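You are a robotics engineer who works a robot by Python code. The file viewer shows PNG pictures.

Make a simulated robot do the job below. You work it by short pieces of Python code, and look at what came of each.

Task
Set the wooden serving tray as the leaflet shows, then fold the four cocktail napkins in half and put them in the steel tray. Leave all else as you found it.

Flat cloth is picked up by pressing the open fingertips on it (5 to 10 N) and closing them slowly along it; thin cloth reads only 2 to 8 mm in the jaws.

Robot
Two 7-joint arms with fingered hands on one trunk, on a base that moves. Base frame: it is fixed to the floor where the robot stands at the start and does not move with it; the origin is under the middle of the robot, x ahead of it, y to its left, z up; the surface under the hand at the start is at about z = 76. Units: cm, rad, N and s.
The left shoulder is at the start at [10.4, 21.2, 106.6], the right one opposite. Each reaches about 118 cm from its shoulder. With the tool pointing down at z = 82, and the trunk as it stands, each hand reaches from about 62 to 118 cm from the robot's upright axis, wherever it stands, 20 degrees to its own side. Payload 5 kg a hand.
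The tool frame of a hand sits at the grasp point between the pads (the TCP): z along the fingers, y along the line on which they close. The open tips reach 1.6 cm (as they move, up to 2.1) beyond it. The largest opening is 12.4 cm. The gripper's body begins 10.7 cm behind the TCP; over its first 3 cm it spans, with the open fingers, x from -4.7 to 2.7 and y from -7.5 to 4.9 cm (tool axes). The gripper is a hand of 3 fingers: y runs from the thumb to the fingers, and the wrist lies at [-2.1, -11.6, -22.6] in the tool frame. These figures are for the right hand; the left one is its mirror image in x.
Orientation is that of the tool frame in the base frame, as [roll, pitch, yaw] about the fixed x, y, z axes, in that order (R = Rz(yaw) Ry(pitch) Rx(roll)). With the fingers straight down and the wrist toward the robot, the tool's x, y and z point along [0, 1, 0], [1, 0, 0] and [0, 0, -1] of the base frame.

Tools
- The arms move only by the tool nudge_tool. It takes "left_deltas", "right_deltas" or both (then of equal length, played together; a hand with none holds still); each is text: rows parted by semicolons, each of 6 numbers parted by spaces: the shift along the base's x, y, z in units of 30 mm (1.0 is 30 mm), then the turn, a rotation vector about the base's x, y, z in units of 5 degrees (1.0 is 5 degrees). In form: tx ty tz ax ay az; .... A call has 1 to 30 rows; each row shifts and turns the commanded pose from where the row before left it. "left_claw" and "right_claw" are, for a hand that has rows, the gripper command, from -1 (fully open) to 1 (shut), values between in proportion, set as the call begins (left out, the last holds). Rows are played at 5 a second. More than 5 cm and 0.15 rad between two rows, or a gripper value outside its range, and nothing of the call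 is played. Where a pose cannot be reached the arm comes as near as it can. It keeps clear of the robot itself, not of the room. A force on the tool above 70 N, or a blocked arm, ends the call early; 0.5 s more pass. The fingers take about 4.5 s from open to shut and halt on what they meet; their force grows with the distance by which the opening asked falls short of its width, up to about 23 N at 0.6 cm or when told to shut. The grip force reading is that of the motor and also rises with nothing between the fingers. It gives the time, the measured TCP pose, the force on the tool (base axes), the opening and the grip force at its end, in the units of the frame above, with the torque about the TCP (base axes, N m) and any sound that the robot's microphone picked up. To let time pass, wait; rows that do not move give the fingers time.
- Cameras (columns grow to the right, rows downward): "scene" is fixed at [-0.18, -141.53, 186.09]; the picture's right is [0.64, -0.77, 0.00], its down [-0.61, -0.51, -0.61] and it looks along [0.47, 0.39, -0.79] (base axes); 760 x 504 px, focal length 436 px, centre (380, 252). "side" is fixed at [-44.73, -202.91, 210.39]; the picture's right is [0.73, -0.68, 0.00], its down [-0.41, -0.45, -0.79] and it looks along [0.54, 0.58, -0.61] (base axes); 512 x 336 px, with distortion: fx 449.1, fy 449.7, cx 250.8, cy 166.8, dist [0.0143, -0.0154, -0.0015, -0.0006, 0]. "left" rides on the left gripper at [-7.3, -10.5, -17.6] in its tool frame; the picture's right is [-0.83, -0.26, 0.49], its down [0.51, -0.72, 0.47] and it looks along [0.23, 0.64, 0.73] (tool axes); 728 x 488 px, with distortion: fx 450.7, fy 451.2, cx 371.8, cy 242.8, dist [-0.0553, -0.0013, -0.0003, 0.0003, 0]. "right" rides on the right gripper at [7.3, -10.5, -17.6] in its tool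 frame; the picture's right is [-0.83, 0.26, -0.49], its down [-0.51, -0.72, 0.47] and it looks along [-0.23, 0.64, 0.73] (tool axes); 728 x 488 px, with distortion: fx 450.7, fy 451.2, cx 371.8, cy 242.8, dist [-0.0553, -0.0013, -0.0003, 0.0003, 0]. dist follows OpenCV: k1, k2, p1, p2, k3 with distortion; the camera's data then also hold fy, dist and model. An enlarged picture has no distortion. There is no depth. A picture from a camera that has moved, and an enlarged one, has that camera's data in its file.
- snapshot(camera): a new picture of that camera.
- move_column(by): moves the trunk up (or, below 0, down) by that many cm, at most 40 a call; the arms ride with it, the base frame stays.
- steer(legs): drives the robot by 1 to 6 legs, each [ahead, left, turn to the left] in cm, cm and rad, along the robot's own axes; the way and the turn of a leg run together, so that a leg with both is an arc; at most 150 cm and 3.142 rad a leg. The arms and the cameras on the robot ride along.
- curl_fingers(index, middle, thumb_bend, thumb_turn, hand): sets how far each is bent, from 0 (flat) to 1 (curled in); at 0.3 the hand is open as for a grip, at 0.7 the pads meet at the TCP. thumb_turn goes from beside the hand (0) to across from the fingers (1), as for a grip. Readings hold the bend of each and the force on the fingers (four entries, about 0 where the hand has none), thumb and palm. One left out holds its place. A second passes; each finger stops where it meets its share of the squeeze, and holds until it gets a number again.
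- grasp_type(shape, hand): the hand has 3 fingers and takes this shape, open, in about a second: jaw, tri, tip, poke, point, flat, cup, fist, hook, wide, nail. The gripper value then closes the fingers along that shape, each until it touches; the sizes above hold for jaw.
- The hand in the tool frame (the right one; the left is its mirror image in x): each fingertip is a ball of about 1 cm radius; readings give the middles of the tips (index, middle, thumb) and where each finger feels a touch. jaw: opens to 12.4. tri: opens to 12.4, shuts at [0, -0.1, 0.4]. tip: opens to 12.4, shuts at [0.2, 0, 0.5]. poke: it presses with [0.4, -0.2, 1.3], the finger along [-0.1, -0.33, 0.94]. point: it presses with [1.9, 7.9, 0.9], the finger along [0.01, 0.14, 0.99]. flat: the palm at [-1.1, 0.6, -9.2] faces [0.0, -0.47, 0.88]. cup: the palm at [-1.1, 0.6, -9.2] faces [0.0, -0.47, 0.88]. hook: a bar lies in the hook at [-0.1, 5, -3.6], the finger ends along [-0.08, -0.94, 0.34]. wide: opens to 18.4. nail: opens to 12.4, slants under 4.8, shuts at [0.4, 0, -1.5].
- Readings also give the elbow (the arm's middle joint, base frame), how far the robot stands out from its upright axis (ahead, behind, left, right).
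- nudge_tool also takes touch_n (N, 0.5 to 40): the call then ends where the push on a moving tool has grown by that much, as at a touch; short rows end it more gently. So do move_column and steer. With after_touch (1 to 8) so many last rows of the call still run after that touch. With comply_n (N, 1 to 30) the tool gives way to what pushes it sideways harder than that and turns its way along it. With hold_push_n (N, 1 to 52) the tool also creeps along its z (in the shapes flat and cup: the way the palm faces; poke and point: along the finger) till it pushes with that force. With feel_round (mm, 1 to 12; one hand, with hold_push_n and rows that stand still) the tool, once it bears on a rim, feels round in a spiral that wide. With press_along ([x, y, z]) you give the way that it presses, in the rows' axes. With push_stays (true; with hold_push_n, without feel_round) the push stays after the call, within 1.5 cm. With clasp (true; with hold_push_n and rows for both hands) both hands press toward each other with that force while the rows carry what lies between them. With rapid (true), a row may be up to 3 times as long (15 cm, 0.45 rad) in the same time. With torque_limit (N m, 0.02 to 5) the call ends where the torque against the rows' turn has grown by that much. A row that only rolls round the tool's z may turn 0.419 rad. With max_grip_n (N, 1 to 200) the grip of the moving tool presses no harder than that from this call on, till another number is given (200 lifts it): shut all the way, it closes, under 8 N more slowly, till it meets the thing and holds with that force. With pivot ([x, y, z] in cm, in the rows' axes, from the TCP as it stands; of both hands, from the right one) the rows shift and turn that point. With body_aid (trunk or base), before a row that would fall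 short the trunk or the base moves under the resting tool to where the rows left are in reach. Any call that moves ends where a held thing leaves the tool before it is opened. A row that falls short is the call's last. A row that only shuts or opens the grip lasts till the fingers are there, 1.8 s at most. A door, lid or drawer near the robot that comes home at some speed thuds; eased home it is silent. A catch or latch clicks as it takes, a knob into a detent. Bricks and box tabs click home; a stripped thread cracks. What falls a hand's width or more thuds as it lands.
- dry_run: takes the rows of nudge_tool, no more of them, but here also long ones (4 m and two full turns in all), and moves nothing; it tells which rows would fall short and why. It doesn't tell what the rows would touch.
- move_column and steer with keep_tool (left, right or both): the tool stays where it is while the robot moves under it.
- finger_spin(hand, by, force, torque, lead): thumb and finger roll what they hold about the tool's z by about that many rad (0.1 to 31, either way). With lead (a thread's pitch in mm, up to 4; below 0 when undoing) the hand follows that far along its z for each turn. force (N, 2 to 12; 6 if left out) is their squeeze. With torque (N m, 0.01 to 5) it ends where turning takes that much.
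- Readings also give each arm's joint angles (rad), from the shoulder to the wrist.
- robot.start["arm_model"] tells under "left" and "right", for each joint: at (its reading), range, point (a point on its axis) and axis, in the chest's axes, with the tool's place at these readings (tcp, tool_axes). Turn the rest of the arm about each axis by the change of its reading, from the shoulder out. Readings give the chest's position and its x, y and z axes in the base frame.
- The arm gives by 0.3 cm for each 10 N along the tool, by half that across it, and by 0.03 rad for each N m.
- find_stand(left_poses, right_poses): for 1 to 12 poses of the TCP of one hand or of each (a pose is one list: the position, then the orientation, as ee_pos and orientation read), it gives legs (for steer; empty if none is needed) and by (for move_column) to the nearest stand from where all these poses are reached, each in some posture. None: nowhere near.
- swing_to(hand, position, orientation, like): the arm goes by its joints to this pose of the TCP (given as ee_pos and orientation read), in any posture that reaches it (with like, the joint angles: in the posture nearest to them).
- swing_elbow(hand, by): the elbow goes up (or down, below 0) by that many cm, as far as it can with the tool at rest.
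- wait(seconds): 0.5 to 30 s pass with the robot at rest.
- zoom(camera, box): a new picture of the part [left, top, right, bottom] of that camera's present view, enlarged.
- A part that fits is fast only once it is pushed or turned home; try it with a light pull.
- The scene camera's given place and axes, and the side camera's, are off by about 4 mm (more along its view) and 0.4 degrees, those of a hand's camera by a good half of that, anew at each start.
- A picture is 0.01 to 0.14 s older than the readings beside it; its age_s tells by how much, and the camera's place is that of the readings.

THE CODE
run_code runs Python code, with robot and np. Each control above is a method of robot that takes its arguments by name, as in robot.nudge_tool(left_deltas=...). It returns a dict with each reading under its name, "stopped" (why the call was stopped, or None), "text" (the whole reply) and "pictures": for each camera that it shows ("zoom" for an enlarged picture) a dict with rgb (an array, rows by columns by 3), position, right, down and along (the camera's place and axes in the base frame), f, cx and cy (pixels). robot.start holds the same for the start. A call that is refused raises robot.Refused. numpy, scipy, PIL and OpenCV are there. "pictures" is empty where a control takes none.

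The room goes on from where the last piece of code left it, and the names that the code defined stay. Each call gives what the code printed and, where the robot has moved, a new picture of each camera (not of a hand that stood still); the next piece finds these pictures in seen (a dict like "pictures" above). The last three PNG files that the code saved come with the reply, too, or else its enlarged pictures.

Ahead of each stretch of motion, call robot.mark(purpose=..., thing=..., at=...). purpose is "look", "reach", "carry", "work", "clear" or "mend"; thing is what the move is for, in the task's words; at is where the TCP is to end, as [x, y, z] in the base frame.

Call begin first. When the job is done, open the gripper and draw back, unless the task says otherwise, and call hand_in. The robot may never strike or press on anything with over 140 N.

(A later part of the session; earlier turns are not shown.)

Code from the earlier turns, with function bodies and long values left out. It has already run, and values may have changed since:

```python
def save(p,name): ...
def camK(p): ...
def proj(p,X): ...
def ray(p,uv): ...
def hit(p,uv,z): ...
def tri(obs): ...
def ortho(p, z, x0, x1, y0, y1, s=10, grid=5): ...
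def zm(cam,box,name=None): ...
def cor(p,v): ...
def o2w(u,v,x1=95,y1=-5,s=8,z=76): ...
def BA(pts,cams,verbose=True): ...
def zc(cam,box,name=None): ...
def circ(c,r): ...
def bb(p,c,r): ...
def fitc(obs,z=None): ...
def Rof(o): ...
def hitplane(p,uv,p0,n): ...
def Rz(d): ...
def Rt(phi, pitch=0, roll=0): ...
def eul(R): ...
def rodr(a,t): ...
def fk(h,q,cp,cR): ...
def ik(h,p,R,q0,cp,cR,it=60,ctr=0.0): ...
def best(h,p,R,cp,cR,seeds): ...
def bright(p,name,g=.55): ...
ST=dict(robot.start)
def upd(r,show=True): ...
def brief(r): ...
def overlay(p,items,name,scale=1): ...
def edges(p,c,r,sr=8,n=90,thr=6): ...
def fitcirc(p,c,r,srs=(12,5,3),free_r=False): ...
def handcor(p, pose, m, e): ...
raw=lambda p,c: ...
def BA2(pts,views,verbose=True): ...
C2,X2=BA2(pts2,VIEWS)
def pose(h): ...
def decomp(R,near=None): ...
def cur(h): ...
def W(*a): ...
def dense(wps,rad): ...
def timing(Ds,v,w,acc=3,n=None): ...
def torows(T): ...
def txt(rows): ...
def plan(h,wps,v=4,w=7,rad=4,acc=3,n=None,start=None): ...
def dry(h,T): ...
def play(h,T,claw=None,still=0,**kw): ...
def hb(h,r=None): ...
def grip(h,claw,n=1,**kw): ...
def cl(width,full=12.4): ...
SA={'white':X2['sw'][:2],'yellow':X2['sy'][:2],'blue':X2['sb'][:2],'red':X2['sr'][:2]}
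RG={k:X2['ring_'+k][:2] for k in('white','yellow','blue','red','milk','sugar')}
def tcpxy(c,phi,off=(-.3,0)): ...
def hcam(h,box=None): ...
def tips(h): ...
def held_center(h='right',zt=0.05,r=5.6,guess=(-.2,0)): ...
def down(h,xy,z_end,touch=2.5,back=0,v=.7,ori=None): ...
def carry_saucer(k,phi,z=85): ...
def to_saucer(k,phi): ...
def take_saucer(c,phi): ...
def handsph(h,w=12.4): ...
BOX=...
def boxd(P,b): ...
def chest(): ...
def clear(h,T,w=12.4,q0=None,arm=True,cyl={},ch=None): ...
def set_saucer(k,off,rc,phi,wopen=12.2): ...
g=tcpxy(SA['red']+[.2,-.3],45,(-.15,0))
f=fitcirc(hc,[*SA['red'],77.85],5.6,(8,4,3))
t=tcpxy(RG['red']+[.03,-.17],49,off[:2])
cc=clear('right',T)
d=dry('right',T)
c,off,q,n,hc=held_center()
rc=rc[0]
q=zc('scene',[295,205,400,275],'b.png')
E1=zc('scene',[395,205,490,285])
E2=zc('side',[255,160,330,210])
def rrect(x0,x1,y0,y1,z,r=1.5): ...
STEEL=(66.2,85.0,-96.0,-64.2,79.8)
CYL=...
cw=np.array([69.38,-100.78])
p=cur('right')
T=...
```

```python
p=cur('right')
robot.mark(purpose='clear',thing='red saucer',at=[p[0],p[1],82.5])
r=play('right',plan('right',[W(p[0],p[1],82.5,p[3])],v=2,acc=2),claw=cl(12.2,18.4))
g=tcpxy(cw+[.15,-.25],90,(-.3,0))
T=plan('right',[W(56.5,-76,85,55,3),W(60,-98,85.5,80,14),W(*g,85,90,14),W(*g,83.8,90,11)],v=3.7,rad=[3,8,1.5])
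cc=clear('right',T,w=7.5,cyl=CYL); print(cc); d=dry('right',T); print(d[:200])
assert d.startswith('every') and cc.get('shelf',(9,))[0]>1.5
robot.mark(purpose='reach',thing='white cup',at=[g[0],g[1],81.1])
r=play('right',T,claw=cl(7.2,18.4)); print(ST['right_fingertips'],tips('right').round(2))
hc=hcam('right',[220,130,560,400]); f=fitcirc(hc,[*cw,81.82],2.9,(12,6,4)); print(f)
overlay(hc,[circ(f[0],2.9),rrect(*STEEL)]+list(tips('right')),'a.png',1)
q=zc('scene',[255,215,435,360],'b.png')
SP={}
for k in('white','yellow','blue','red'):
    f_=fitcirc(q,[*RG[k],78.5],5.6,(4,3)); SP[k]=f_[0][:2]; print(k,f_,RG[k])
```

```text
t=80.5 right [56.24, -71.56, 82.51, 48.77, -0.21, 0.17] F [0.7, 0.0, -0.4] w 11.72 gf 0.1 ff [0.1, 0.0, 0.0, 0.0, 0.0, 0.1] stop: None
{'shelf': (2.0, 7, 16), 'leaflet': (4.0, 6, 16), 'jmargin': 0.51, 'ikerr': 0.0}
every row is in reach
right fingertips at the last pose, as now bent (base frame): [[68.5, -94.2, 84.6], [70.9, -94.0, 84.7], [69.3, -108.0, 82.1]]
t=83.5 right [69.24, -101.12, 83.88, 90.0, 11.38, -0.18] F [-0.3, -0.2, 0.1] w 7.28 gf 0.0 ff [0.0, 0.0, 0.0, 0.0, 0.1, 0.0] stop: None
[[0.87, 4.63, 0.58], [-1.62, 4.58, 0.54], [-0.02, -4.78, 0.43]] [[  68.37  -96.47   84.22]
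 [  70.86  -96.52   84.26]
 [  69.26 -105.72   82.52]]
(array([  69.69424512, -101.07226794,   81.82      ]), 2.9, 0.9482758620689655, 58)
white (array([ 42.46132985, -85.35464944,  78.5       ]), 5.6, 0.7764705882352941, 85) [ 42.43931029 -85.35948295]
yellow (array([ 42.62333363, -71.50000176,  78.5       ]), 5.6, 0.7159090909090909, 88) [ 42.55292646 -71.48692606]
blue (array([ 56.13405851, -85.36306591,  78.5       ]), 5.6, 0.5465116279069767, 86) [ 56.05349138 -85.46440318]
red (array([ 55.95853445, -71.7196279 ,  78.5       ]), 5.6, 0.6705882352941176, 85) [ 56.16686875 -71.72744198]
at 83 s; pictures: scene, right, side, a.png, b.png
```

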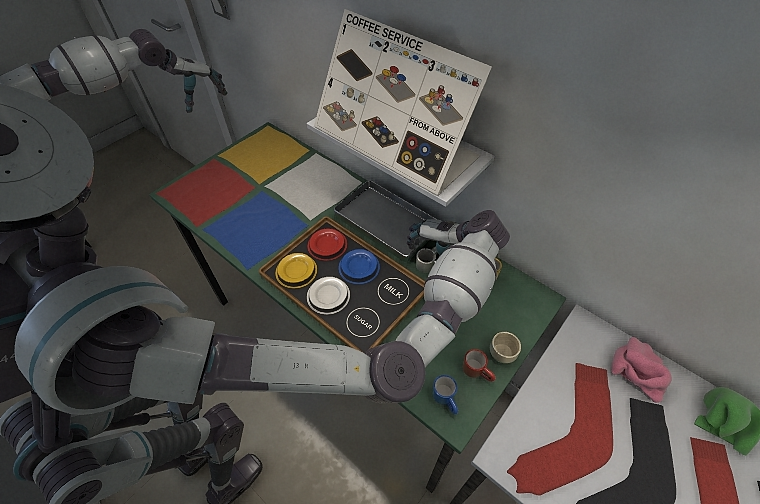

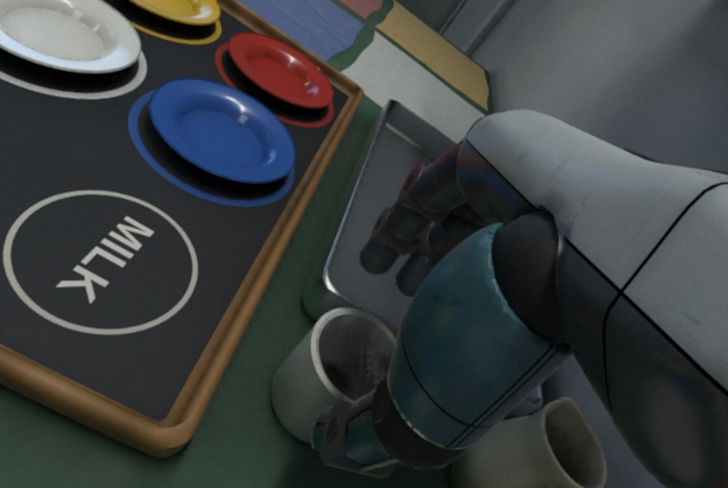

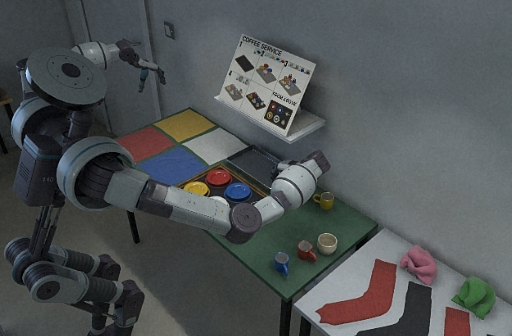

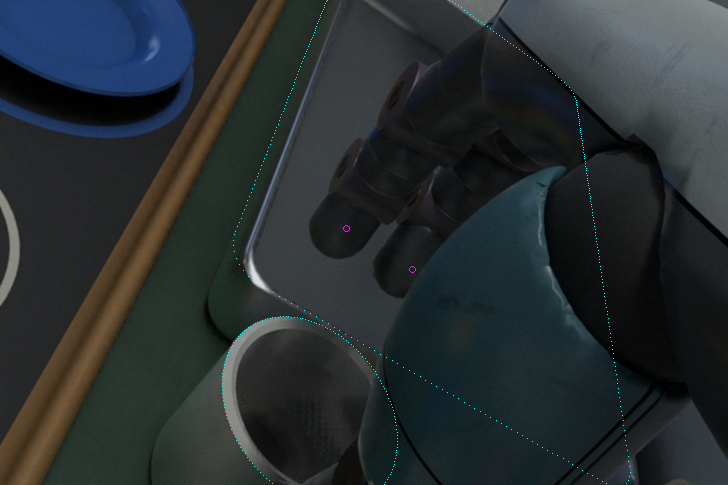

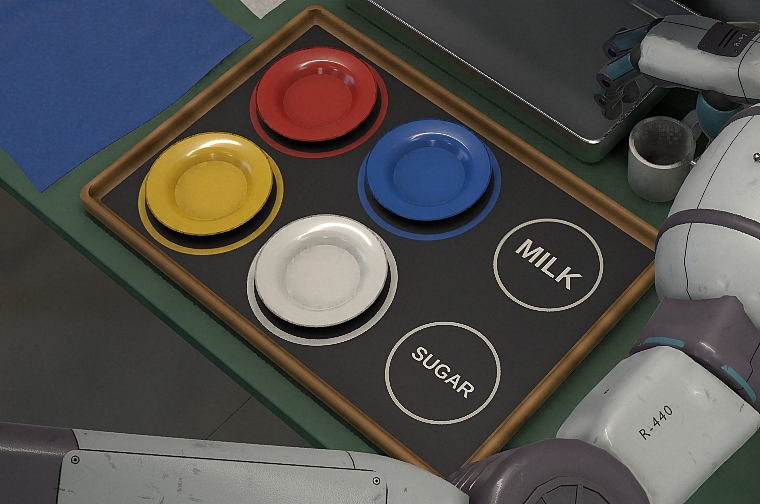

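```python
def tcp_for(c,ori,off):
    return np.array(c[:2])-(Rt(*ori)@np.array(off,float))[:2]
g=tcp_for([69.8,-101.1],(90,7,0),(-.3,0,.5))
r=down('right',g,81.05,touch=3,v=.9,ori=(90,7,0))
print(tips('right').round(2))
assert not r['stopped']
grip('right',1,n=4,max_grip_n=12); print(ST['right_touch'],ST['right_fingertips'])
hc=hcam('right',[220,130,560,400]); f=fitcirc(hc,[69.8,-101.1,81.82],2.9,(12,6,4)); print(f)
overlay(hc,[circ(f[0],2.9)]+list(tips('right')),'a.png',1)
q=zc('scene',[395,205,490,285],'b.png')
```

```text
t=85.1 right [69.55, -101.04, 80.95, 90.29, 6.79, 0.23] F [-0.2, -0.2, -0.1] w 7.28 gf 0.0 ff [0.0, 0.0, 0.0, 0.0, 0.0, 0.1] stop: None
[[  68.65  -96.38   80.93]
 [  71.14  -96.42   80.95]
 [  69.59 -105.74   79.96]]
t=87.2 right [69.53, -101.06, 80.96, 90.29, 6.68, 0.23] F [0.3, -0.1, -0.1] w 4.8 gf 12.0 ff [6.5, 4.3, 0.1, 0.0, 11.1, 0.0] stop: None
[[0.54, 2.53, 0.37], [-1.31, 2.6, 0.33], [-0.05, -2.87, 0.41]] [[0.77, 3.25, 0.56], [-1.55, 3.22, 0.48], [0.05, -3.65, 0.42]]
(array([  69.74838106, -101.21886594,   81.82      ]), 2.9, 0.98, 50)
at 87 s; pictures: scene, right, side, a.png, b.png
```

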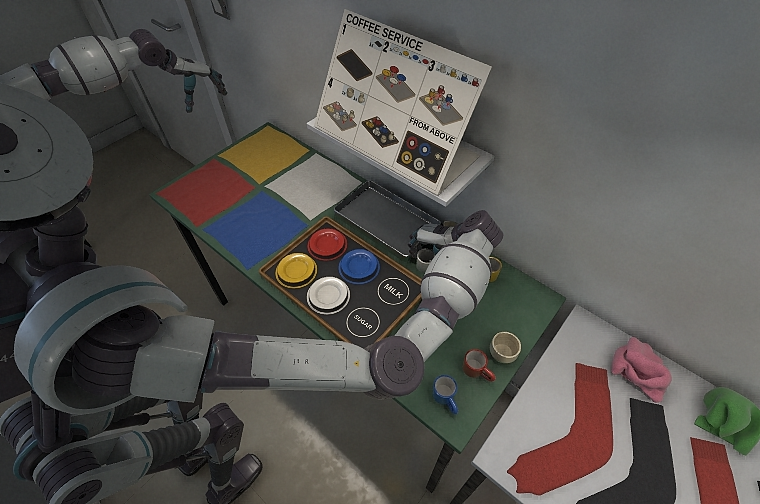

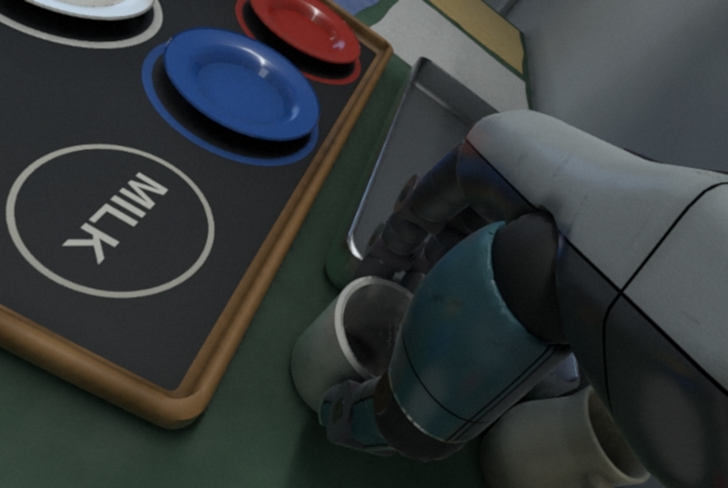

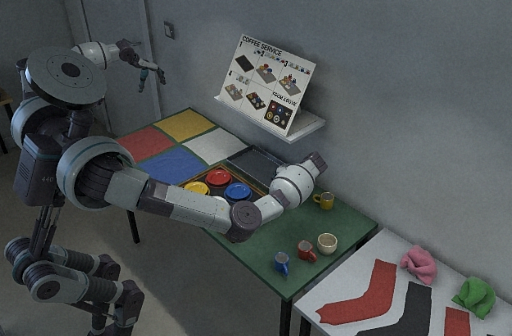

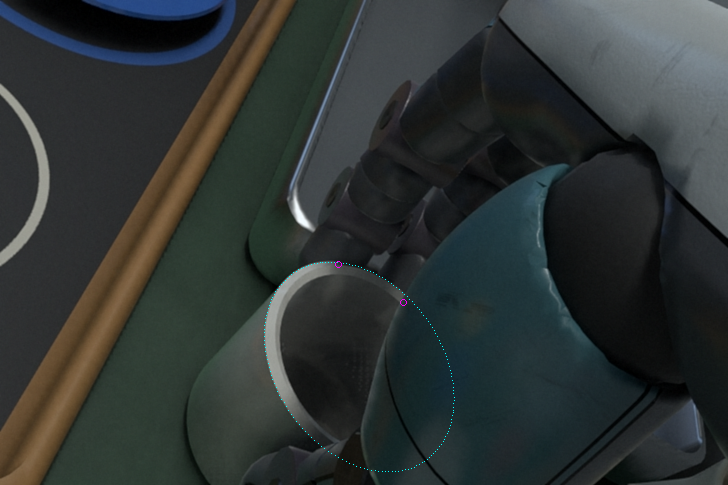

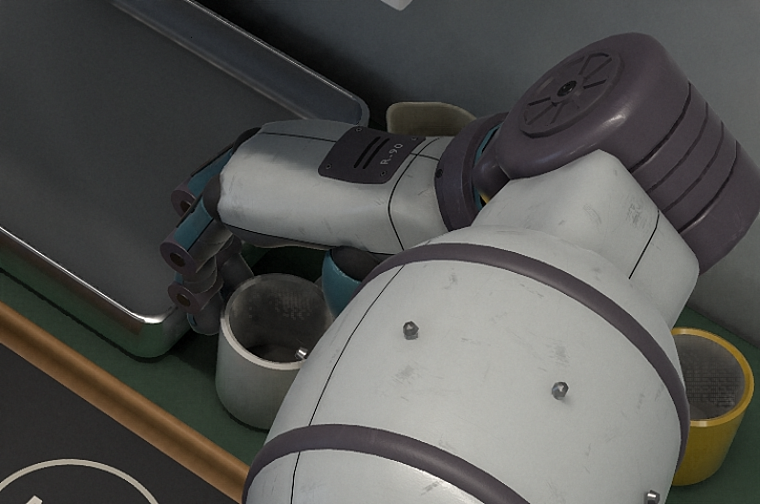

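```python
def intool(c,h='right'):
    p,R=pose(h); return (np.array(c)-p)@R
def cup_held(off,r=2.9,box=[220,130,560,440]):
    p,R=pose('right'); hc=hcam('right',box); f=fitcirc(hc,p+R@off,r,(10,6,4)); return f,hc
offc=intool(f[0]); print(offc)
p=cur('right'); phi1=p[3]-92; o1=(phi1,p[4],0)
t=tcp_for(SP['white']+[.08,-.1],o1,offc)
T=plan('right',[W(p[0]-.3,p[1]-1.5,84.6,p[3],p[4]),W(58,-102,84.8,p[3]-25,p[4]),W(*t,84.8,*o1),W(*t,83.3,*o1)],v=3.2,w=6.5,rad=[2.2,8,2])
cc=clear('right',T,w=5,cyl=CYL); print(cc); d=dry('right',T); print(d[:200])
assert d.startswith('every') and cc.get('shelf',(9,))[0]>1.5
robot.mark(purpose='carry',thing='white cup',at=[t[0],t[1],81.95])
r=play('right',T); print(ST['right_touch'],ST['right_joint angles'])
f,hc=cup_held(offc); print(f,intool(f[0]))
fs=fitcirc(hc,[*SP['white'],78.5],5.6,(10,6,4)); print(fs)
overlay(hc,[circ(f[0],2.9),circ(fs[0],5.6)],'a.png',1)
q=zc('scene',[255,215,435,360],'b.png'); q=zc('side',[170,160,290,245],'c.png')
```

```text
[-0.21404744 -0.05885486 -0.87364093]
{'shelf': (4.6, 3, 17), 'jmargin': 0.02, 'ikerr': 0.006}
every row is in reach
right fingertips at the last pose, as now bent (base frame): [[46.0, -84.6, 83.2], [46.0, -87.0, 83.2], [39.1, -85.1, 82.5]]
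t=91.3 right [42.78, -85.24, 83.34, -2.12, 6.91, 0.12] F [0.3, 0.6, -1.2] w 4.64 gf 11.3 ff [6.5, 4.0, 0.0, 0.0, 11.1, 0.0] stop: None
[[0.55, 2.47, 0.37], [-1.26, 2.6, 0.44], [0.02, -2.92, 0.35]] [0.983, 0.984, -0.88, 2.494, 0.276, -1.536, 1.208]
(array([ 42.41856402, -85.48280334,  84.19978604]), 2.9, 1.0, 49) [-0.25421542 -0.24620666 -0.89642527]
(array([ 42.634552  , -85.35511064,  78.5       ]), 5.6, 0.8, 40)
at 91 s; pictures: scene, right, side, a.png, b.png, c.png
```

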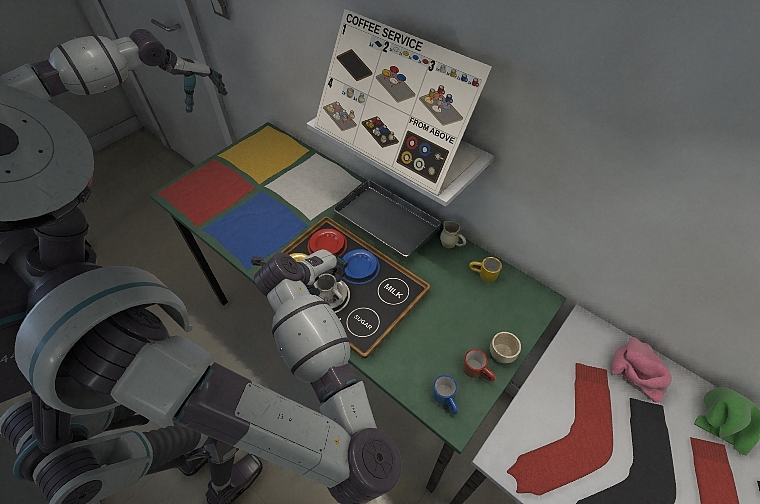

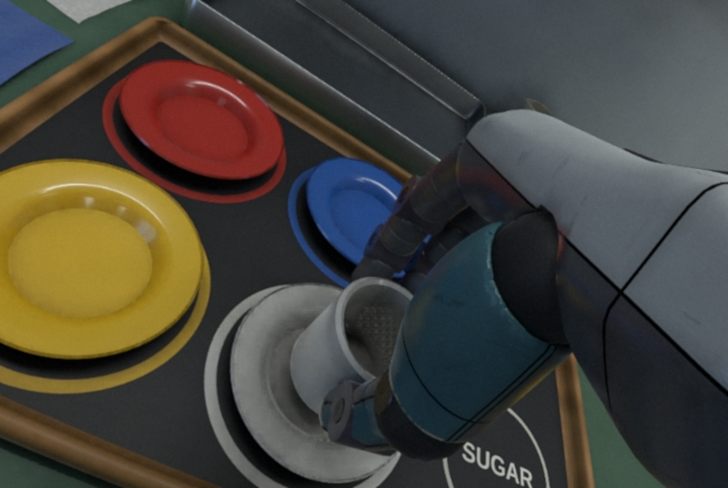

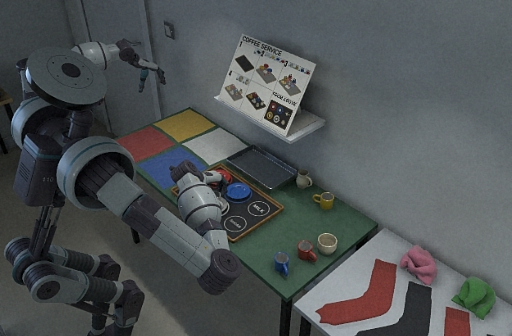

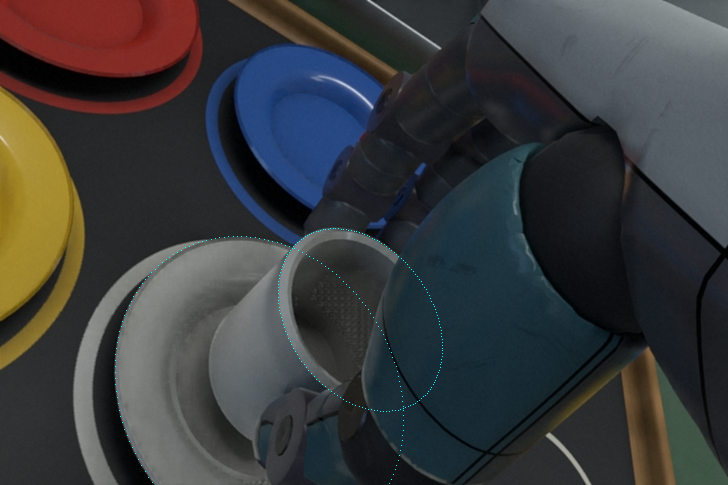

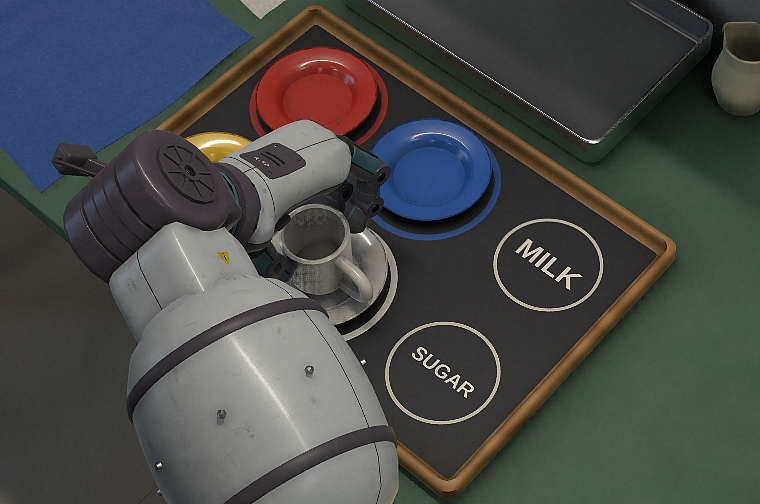

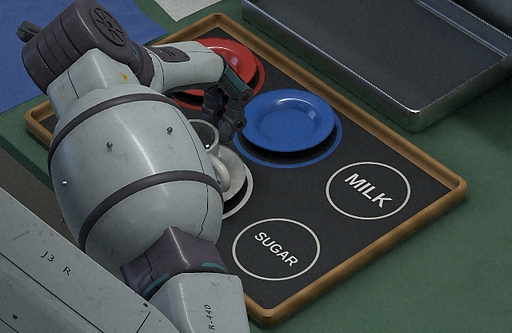

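```python
q=zc('scene',[255,215,435,360])
cs=fitcirc(q,[42.4,-85.4,84.2],2.9,(4,3))[0]; ht=hit(q,(366,291),82.0); print(cs,ht,np.degrees(np.arctan2(*(ht-cs)[[1,0]])))
def set_cup(name,off,sc,ori,zexp=81.95,wopen=7.4):
    t=tcp_for(sc,ori,off)
    r=down('right',t,zexp-.6,ori=ori,v=.6)
    assert r['stopped'] and abs(cur('right')[2]-zexp)<.5
    robot.mark(purpose='clear',thing=name,at=[t[0],t[1],87])
    grip('right',cl(wopen,18.4),n=3)
set_cup('white cup',intool(f[0]),fs[0],o1)
CYL['wcup']=(42.5,-85.4,2.9,82.8); CYL['wh']=(42.5,-90.5,1.3,82.3)
cy=np.array([79.2,-117.68]); p=cur('right')
for ph,pi in((-22,10),(-28,8),(-15,12)):
    o=(ph,pi,0); g=tcp_for(cy+[.25,-.25],o,(-.3,0,.5))
    T=plan('right',[W(p[0],p[1],86.5,*p[3:]),W(62,-110,86.5,ph+10,pi),W(*g,86,*o),W(*g,80.7,*o),W(g[0]-1,g[1],86,*o),W(60,-113,88.5,20,pi),W(46,-95,88.5,80,pi),W(42.6,-71.5,88.5,ph+153,pi),W(42.6,-71.5,81.7,ph+153,pi)],rad=2)
    print(ph,pi,clear('right',T,w=7.3,cyl={k:v for k,v in CYL.items() if k not in('ycup','wcup')})); print('  ',dry('right',T)[:300])
```

```text
[ 42.2895383  -85.45417794  84.2       ] [ 41.90196399 -91.39153     82.        ] -93.7348149043247
t=92.6 right [42.9, -85.08, 82.14, -1.49, 6.39, -0.4] F [0.7, 0.6, -1.1] w 4.64 gf 12.4 ff [6.7, 4.1, 0.0, 0.0, 11.1, 0.0] stop: stopped in row 4 (right hand): the force on the tool changed by as much as was asked; the commanded pose now lies on the row's line, as far along as the tool got
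t=94.4 right [42.93, -85.13, 82.12, -1.43, 6.45, -0.4] F [0.6, 0.5, 0.0] w 7.44 gf 0.1 ff [0.0, 0.0, 0.0, 0.1, 0.0, 0.0] stop: None
-22 10 {'shelf': (-0.0, 14, 17), 'leaflet': (2.7, 14, 17), 'wall': (1.3, 15, 9), 'wh': (2.3, 4, 2), 'jmargin': 0.02, 'ikerr': 0.017}
   every row is in reach
right fingertips at the last pose, as now bent (base frame): [[38.9, -68.6, 82.0], [40.7, -66.9, 82.0], [45.6, -75.0, 80.4]]
-28 8 {'shelf': (-1.5, 14, 17), 'leaflet': (1.2, 14, 17), 'wall': (1.5, 15, 9), 'wh': (2.3, 4, 2), 'jmargin': 0.02, 'ikerr': 0.017}
   every row is in reach
right fingertips at the last pose, as now bent (base frame): [[39.2, -68.2, 81.8], [41.2, -66.7, 81.8], [45.3, -75.3, 80.6]]
-15 12 {'shelf': (1.9, 14, 17), 'leaflet': (3.0, 38, 16), 'wall': (1.1, 15, 9), 'wh': (2.3, 4, 2), 'jmargin': 0.02, 'ikerr': 0.017}
   every row is in reach
right fingertips at the last pose, as now bent (base frame): [[38.5, -69.1, 82.2], [40.1, -67.2, 82.2], [46.0, -74.6, 80.3]]
at 94 s; pictures: scene, right, side, 122_zoom.png
```

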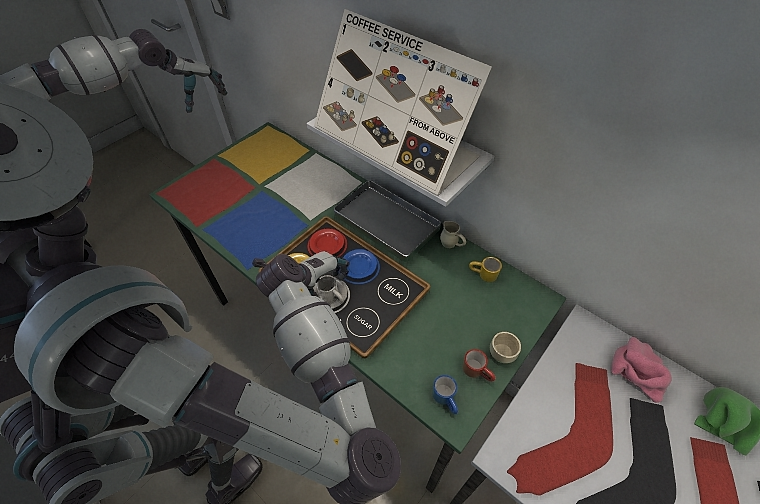

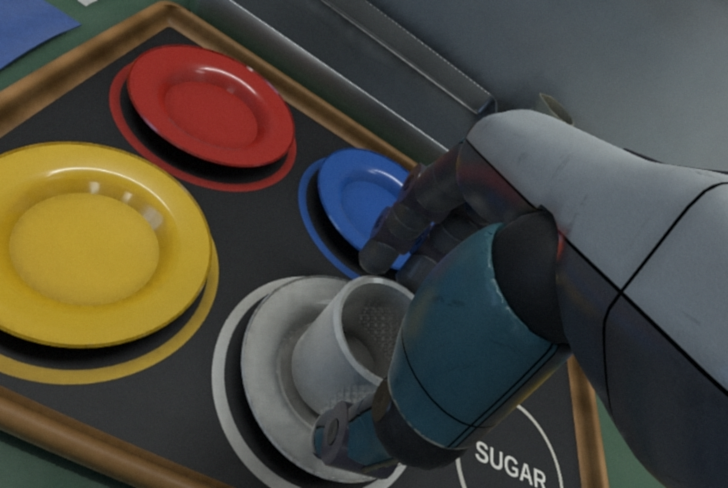

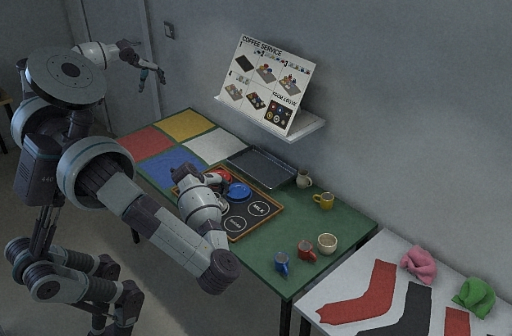

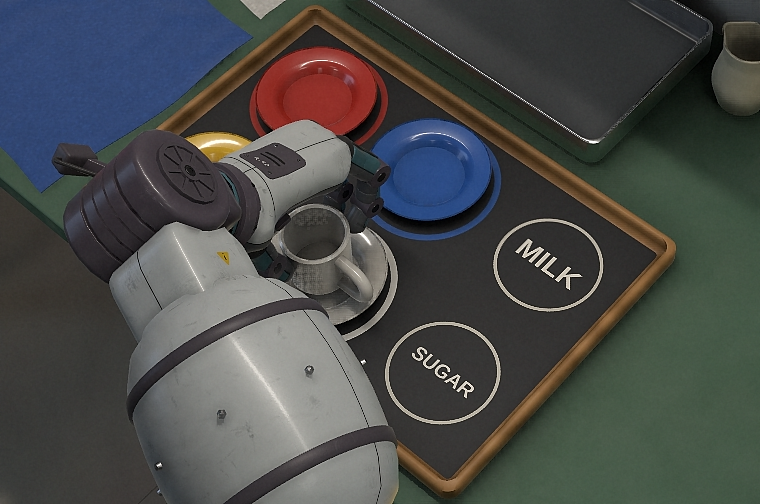

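```python
o=(-12,12,0); g=tcp_for(cy+[.25,-.25],o,(-.3,0,.5)); p=cur('right')
T=plan('right',[W(p[0],p[1],86.5,*p[3:]),W(62,-113,86,-6,14),W(*g,85.2,-12,15),W(*g,83.8,-12,14)],rad=[2,10,1.2],v=3.8)
cc=clear('right',T,w=7.3,cyl={k:v for k,v in CYL.items()}); print(cc); d=dry('right',T); print(d[:200])
assert d.startswith('every') and cc.get('shelf',(9,))[0]>2 and cc['wall'][0]>1
robot.mark(purpose='reach',thing='yellow cup',at=[g[0],g[1],80.8])
r=play('right',T); print(tips('right').round(2))
hc=hcam('right',[220,130,560,440]); f=fitcirc(hc,[*cy,81.82],2.9,(12,6,4)); print(f)
overlay(hc,[circ(f[0],2.9)]+list(tips('right')),'a.png',1)
q=zc('scene',[255,215,435,360],'b.png'); print(fitcirc(q,[*SP['white'],82.9],2.9,(4,3)))
q=zc('scene',[430,205,540,300],'c.png')
```

```text
{'shelf': (3.6, 16, 17), 'wall': (1.2, 17, 9), 'ycup': (0.5, 17, 2), 'wcup': (0.3, 1, 2), 'wh': (2.1, 4, 2), 'jmargin': 0.02, 'ikerr': 0.018}
every row is in reach
right fingertips at the last pose, as now bent (base frame): [[84.1, -117.7, 84.5], [83.6, -120.1, 84.5], [74.9, -116.7, 82.3]]
t=98.3 right [79.34, -117.62, 83.85, -11.92, 14.01, 0.3] F [0.7, 0.8, -0.3] w 7.56 gf 0.1 ff [0.1, 0.0, 0.0, 0.0, 0.0, 0.0] stop: None
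[[  84.05 -117.68   84.38]
 [  83.61 -120.07   84.55]
 [  74.88 -116.66   82.34]]
(array([  79.50583445, -117.80117014,   81.82      ]), 2.9, 0.9090909090909091, 66)
(array([ 42.58339082, -85.20274145,  82.9       ]), 2.9, 0.8604651162790697, 86)
at 98 s; pictures: scene, right, side, a.png, b.png, c.png
```

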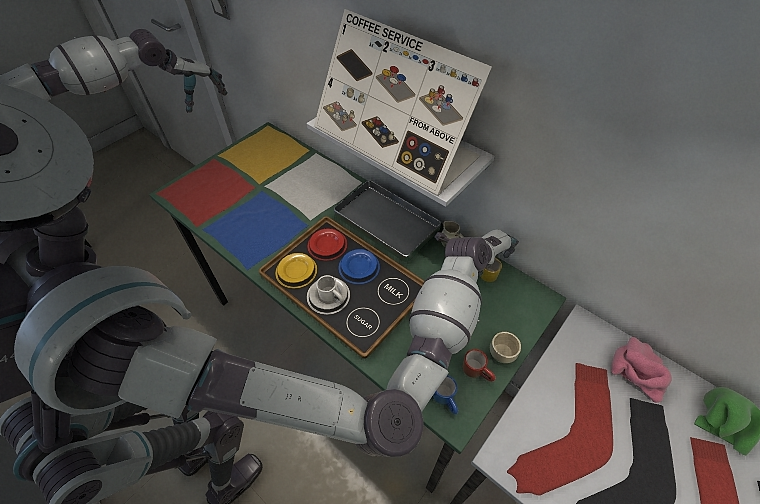

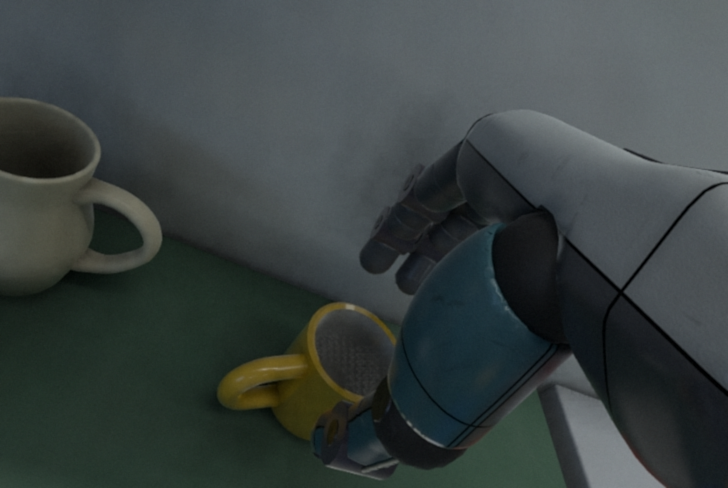

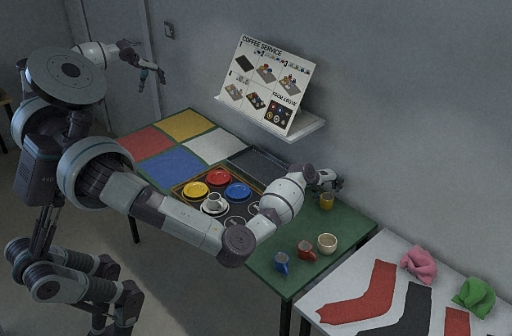

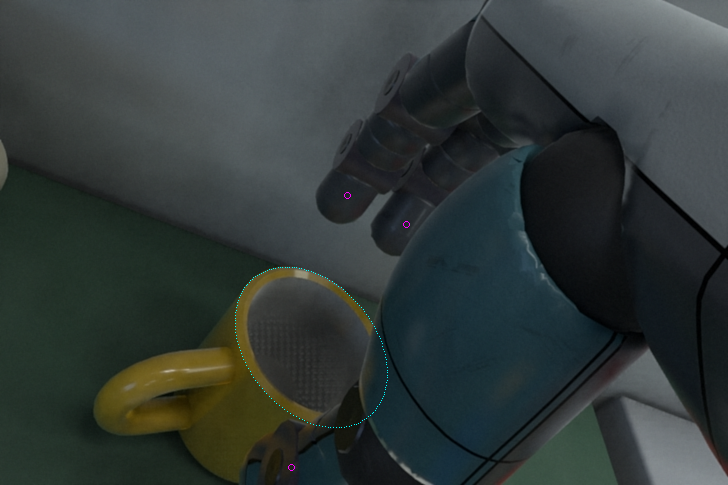

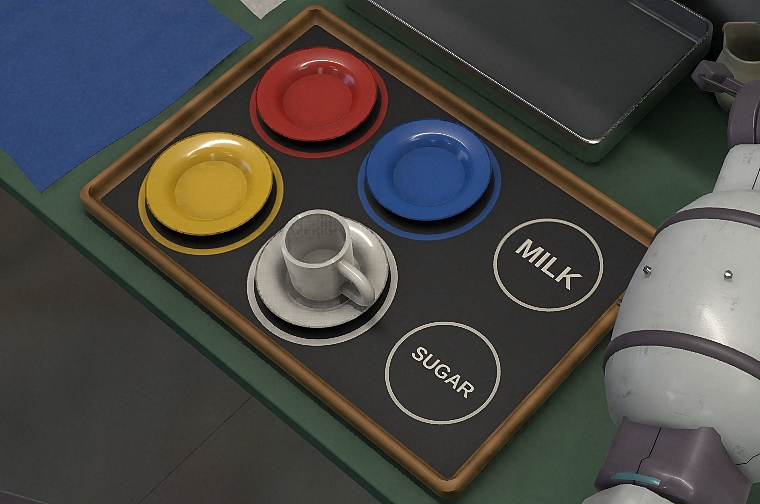

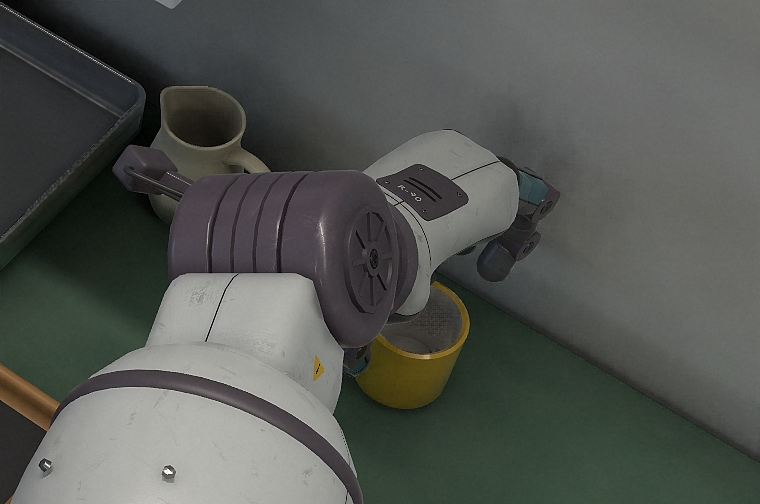

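```python
JV=[hcam('right'),hcam('right',[0,60,260,320])]
g=tcp_for([79.5,-117.88],o,(-.3,0,.5))
r=down('right',g,80.5,touch=3,v=.9,ori=o)
assert not r['stopped']
grip('right',1,n=4,max_grip_n=12); print(ST['right_touch'])
f,hc=cup_held(intool([79.5,-117.85,81.82])); offc=intool(f[0]); print(f,offc)
JV.append(hcam('right'))
assert min(ST['right_finger forces'][:2])>1.5
p=cur('right'); o1=(p[3]+153,p[4],0)
t=tcp_for(SP['yellow']+[.1,-.12],o1,offc)
T=plan('right',[W(p[0]-.8,p[1],84.5,p[3],p[4]),W(62,-113,87,20,p[4]),W(46,-97,88.3,78,p[4]),W(*t,88,*o1),W(*t,83,*o1)],v=3.4,w=7.5,rad=[2.5,8,8,2.5])
cc=clear('right',T,w=5,cyl={k:v for k,v in CYL.items() if k!='ycup'}); print(len(T),cc); d=dry('right',T); print(d[:200])
near=[(round(float(np.hypot(*(x[:2]-[42.5,-86.5]))),1),round(float(x[2]-4.2),1)) for x in T if np.hypot(*(x[:2]-[42.5,-86.5]))<13]; print(near)
assert d.startswith('every') and cc.get('shelf',(9,))[0]>2 and cc.get('leaflet',(9,))[0]>2
robot.mark(purpose='carry',thing='yellow cup',at=[t[0],t[1],81.6])
r=play('right',T); print(ST['right_touch'],ST['right_joint angles'])
f,hc=cup_held(offc); print(f,intool(f[0]))
fs=fitcirc(hc,[*SP['yellow'],78.5],5.6,(10,6,4)); print(fs)
overlay(hc,[circ(f[0],2.9),circ(fs[0],5.6)],'a.png',1)
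q=zc('scene',[255,215,435,360],'b.png'); q=zc('side',[170,160,290,245],'c.png')
```

```text
t=100.1 right [79.5, -117.58, 80.41, -11.9, 12.3, -0.29] F [1.0, 0.5, -0.3] w 7.56 gf 0.1 ff [0.0, 0.0, 0.0, 0.0, 0.1, 0.1] stop: None
t=102.2 right [79.51, -117.56, 80.44, -11.9, 12.41, -0.29] F [1.2, 0.6, 0.1] w 4.84 gf 11.9 ff [7.4, 3.1, 0.0, 0.0, 10.3, 0.0] stop: None
[[0.69, 2.52, 0.41], [-1.39, 2.65, 0.33], [-0.22, -2.89, 0.44]]
(array([  79.38315407, -117.95950895,   81.82      ]), 2.9, 0.8536585365853658, 41) [-0.42401976  0.25579915 -1.35457422]
27 {'shelf': (2.1, 23, 16), 'leaflet': (3.1, 23, 16), 'wall': (1.3, 0, 9), 'wcup': (3.3, 20, 2), 'wh': (4.2, 19, 2), 'jmargin': 0.4, 'ikerr': 0.0}
every row is in reach
right fingertips at the last pose, as now bent (base frame): [[39.4, -70.6, 83.2], [40.9, -68.6, 83.3], [45.2, -74.2, 81.9]]
[(11.3, 84.0), (8.5, 84.0), (5.8, 84.0), (3.2, 84.0), (2.0, 84.0), (3.9, 83.9), (6.5, 83.9), (9.3, 83.9), (12.2, 83.8)]
t=107.9 right [42.48, -71.94, 83.05, 140.69, 12.01, 0.23] F [-0.3, -0.2, -1.2] w 4.88 gf 11.9 ff [8.0, 3.1, 0.0, 0.0, 10.6, 0.1] stop: None
[[0.71, 2.45, 0.42], [-1.32, 2.63, 0.3], [-0.21, -2.91, 0.39]] [1.391, 0.637, -1.038, 1.789, 1.908, -1.63, -1.386]
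(array([ 42.5793186 , -71.57163966,  84.42644523]), 2.9, 0.9148936170212766, 47) [-0.3425611   0.43946245 -1.31517286]
(array([ 42.55611833, -71.54937727,  78.5       ]), 5.6, 0.6774193548387096, 31)
at 108 s; pictures: scene, right, side, a.png, b.png, c.png
```

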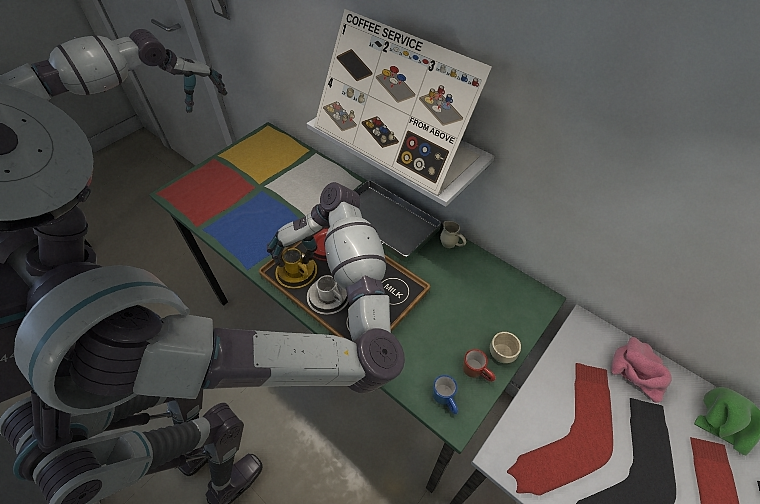

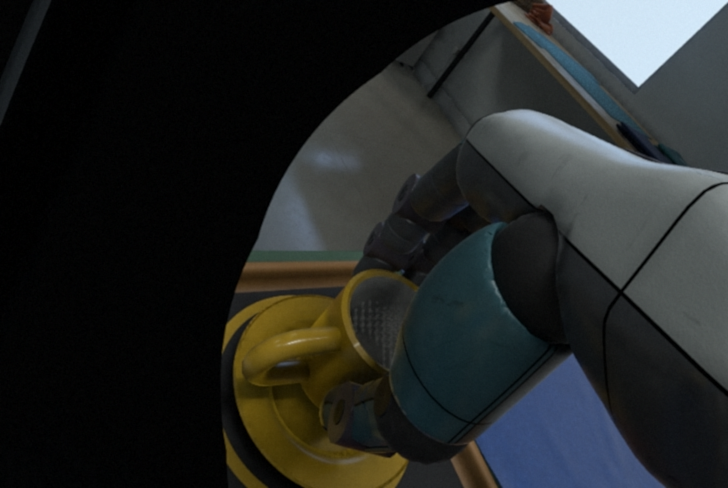

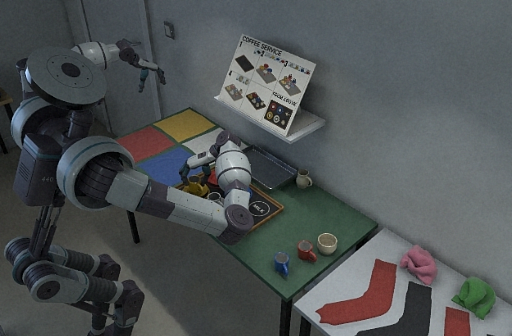

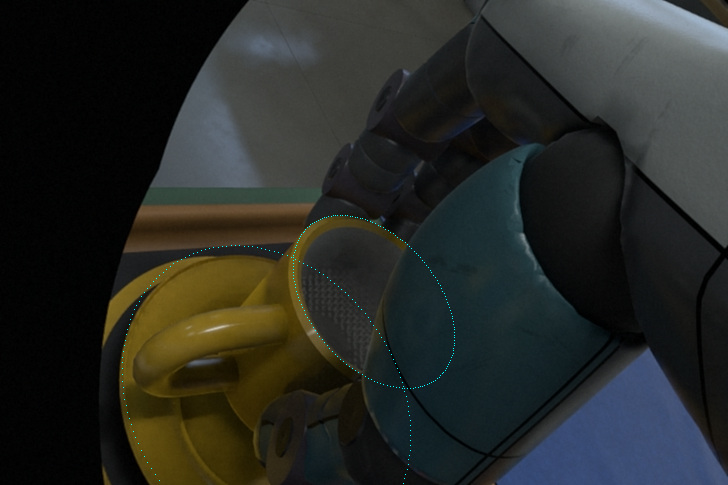

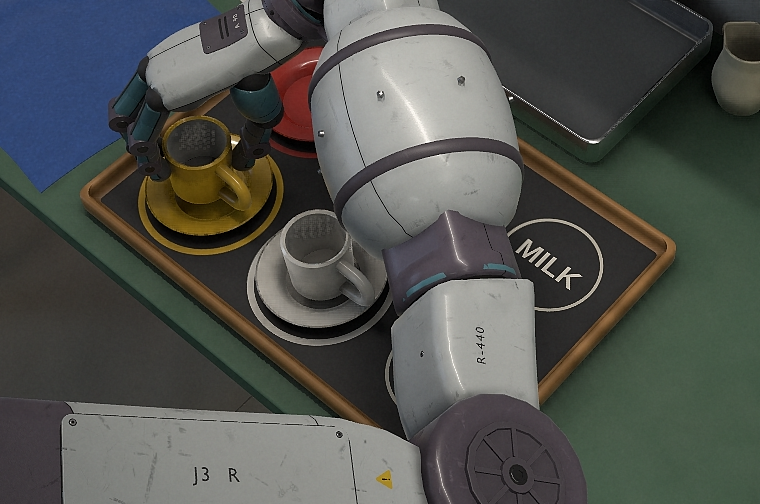

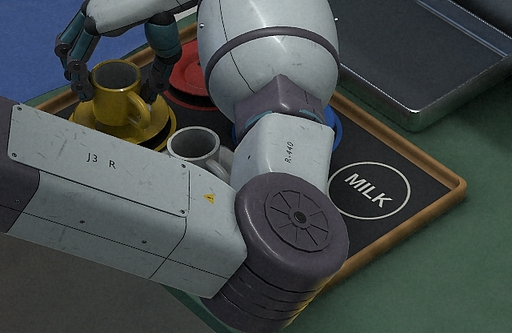

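```python
q=zc('scene',[255,225,345,305]); q2=zc('side',[170,160,230,205])
fc=fitcirc(q,[42.55,-71.5,84.42],2.9,(6,4)); print(fc, SP['yellow'])
fc2=fitcirc(q2,[42.55,-71.5,84.42],2.9,(6,4)); print(fc2)
def hpts(c,ang,ztop):
    u=np.array([np.cos(np.radians(ang)),np.sin(np.radians(ang)),0]); t=np.linspace(-np.pi/2,np.pi/2,40)
    return np.array([c[0],c[1],ztop-2.65])+np.outer(4.5+1.65*np.cos(t),u)+np.outer(1.65*np.sin(t),[0,0,1])
overlay(q,[circ(fc[0],2.9),circ([fc[0][0],fc[0][1],79.0],2.9),hpts(fc[0],-90.5,84.42)],'a.png'); overlay(q2,[circ(fc[0],2.9),hpts(fc[0],-90.5,84.42)],'b.png')
```

```text
(array([ 42.49226139, -71.43969525,  84.42      ]), 2.9, 0.8513513513513513, 74) [ 42.62333363 -71.50000176]
(array([ 42.55211919, -71.12297042,  84.42      ]), 2.9, 0.5057471264367817, 87)
at 108 s; pictures: a.png, b.png
```

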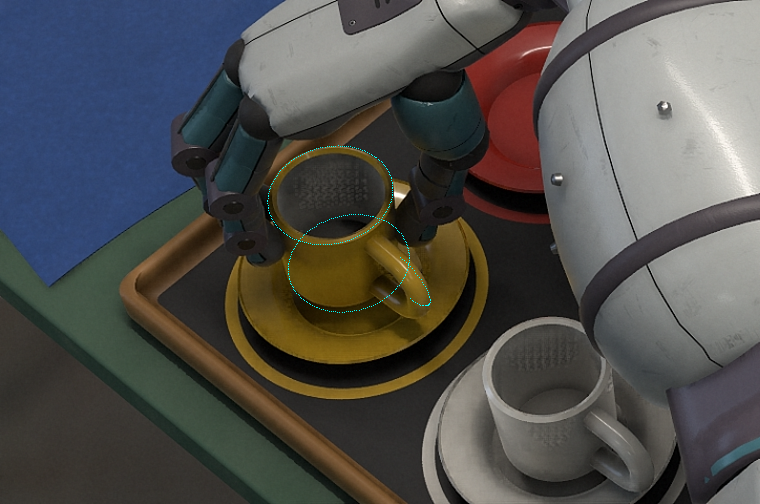

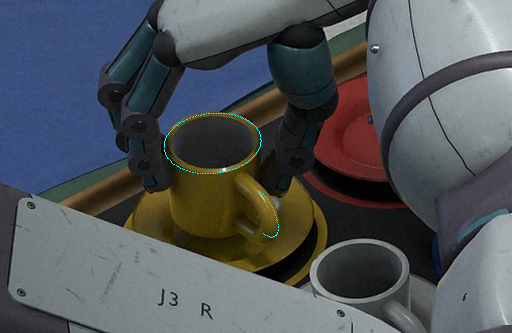

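```python
p=cur('right'); o1=(p[3]+3,12,0); offc=intool([42.5,-71.4,84.42])
set_cup('yellow cup',offc,SP['yellow'],o1,zexp=81.6,wopen=7.2)
CYL['ycup']=(42.6,-71.5,2.9,82.9); CYL['yh']=(42.6,-76.5,1.3,82.3)
cb=X2['cb'][:2]; p=cur('right')
o=(-20,2,0); g=tcp_for(cb+[.15,-.15],o,(-.3,0,.5))
T=plan('right',[W(p[0],p[1],87,p[3],p[4]),W(41,-100,87,55,5),W(*g,86.5,*o),W(*g,83.8,*o)],rad=[1.7,10,2],v=4,w=8)
cc=clear('right',T,w=7.3,cyl=CYL); print(len(T),cc); d=dry('right',T); print(d[:200])
assert d.startswith('every') and cc.get('shelf',(9,))[0]>2
robot.mark(purpose='reach',thing='blue cup',at=[g[0],g[1],80.6])
r=play('right',T); print(tips('right').round(2))
hc=hcam('right',[220,130,560,440]); f=fitcirc(hc,[*cb,81.82],2.9,(12,6,4)); print(f)
overlay(hc,[circ(f[0],2.9)]+list(tips('right')),'a.png',1)
q=zc('scene',[255,215,435,360]); fy=fitcirc(q,[*SP['yellow'],82.9],2.9,(4,3)); print(fy)
overlay(q,[hpts(fy[0],-90.5,82.9),hpts([42.58,-85.2],-90.5,82.9)],'b.png')
```

```text
t=109.4 right [42.61, -72.02, 81.57, 143.81, 12.12, 0.12] F [-0.4, 0.2, -0.2] w 4.88 gf 11.9 ff [8.1, 3.4, 0.1, 0.1, 10.3, 0.0] stop: stopped in row 4 (right hand): the force on the tool changed by as much as was asked; the commanded pose now lies on the row's line, as far along as the tool got
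t=111.1 right [42.6, -72.05, 81.58, 143.81, 12.12, 0.12] F [-0.3, -1.1, -0.1] w 7.2 gf 0.1 ff [0.1, 0.0, 0.0, 0.0, 0.1, 0.0] stop: None
26 {'shelf': (2.6, 3, 16), 'leaflet': (3.7, 3, 16), 'ycup': (0.3, 0, 6), 'rcup': (2.5, 25, 0), 'bcup': (1.2, 25, 2), 'wcup': (2.1, 5, 2), 'wh': (2.7, 8, 2), 'yh': (1.7, 0, 2), 'jmargin': 0.27, 'ikerr': 0.0}
every row is in reach
right fingertips at the last pose, as now bent (base frame): [[44.9, -128.9, 83.5], [44.0, -131.1, 83.5], [35.9, -126.4, 83.3]]
t=116.6 right [40.34, -128.04, 83.83, -19.97, 1.98, -0.4] F [0.3, 0.9, -0.4] w 7.2 gf 0.2 ff [0.0, 0.1, 0.0, 0.0, 0.1, 0.0] stop: None
[[  45.   -128.95   83.45]
 [  44.06 -131.08   83.48]
 [  36.01 -126.43   83.27]]
(array([  39.7052349 , -128.21862649,   81.82      ]), 2.9, 0.78, 50)
(array([ 42.37032133, -71.35164136,  82.9       ]), 2.9, 0.9418604651162791, 86)
at 117 s; pictures: scene, right, side, a.png, b.png
```

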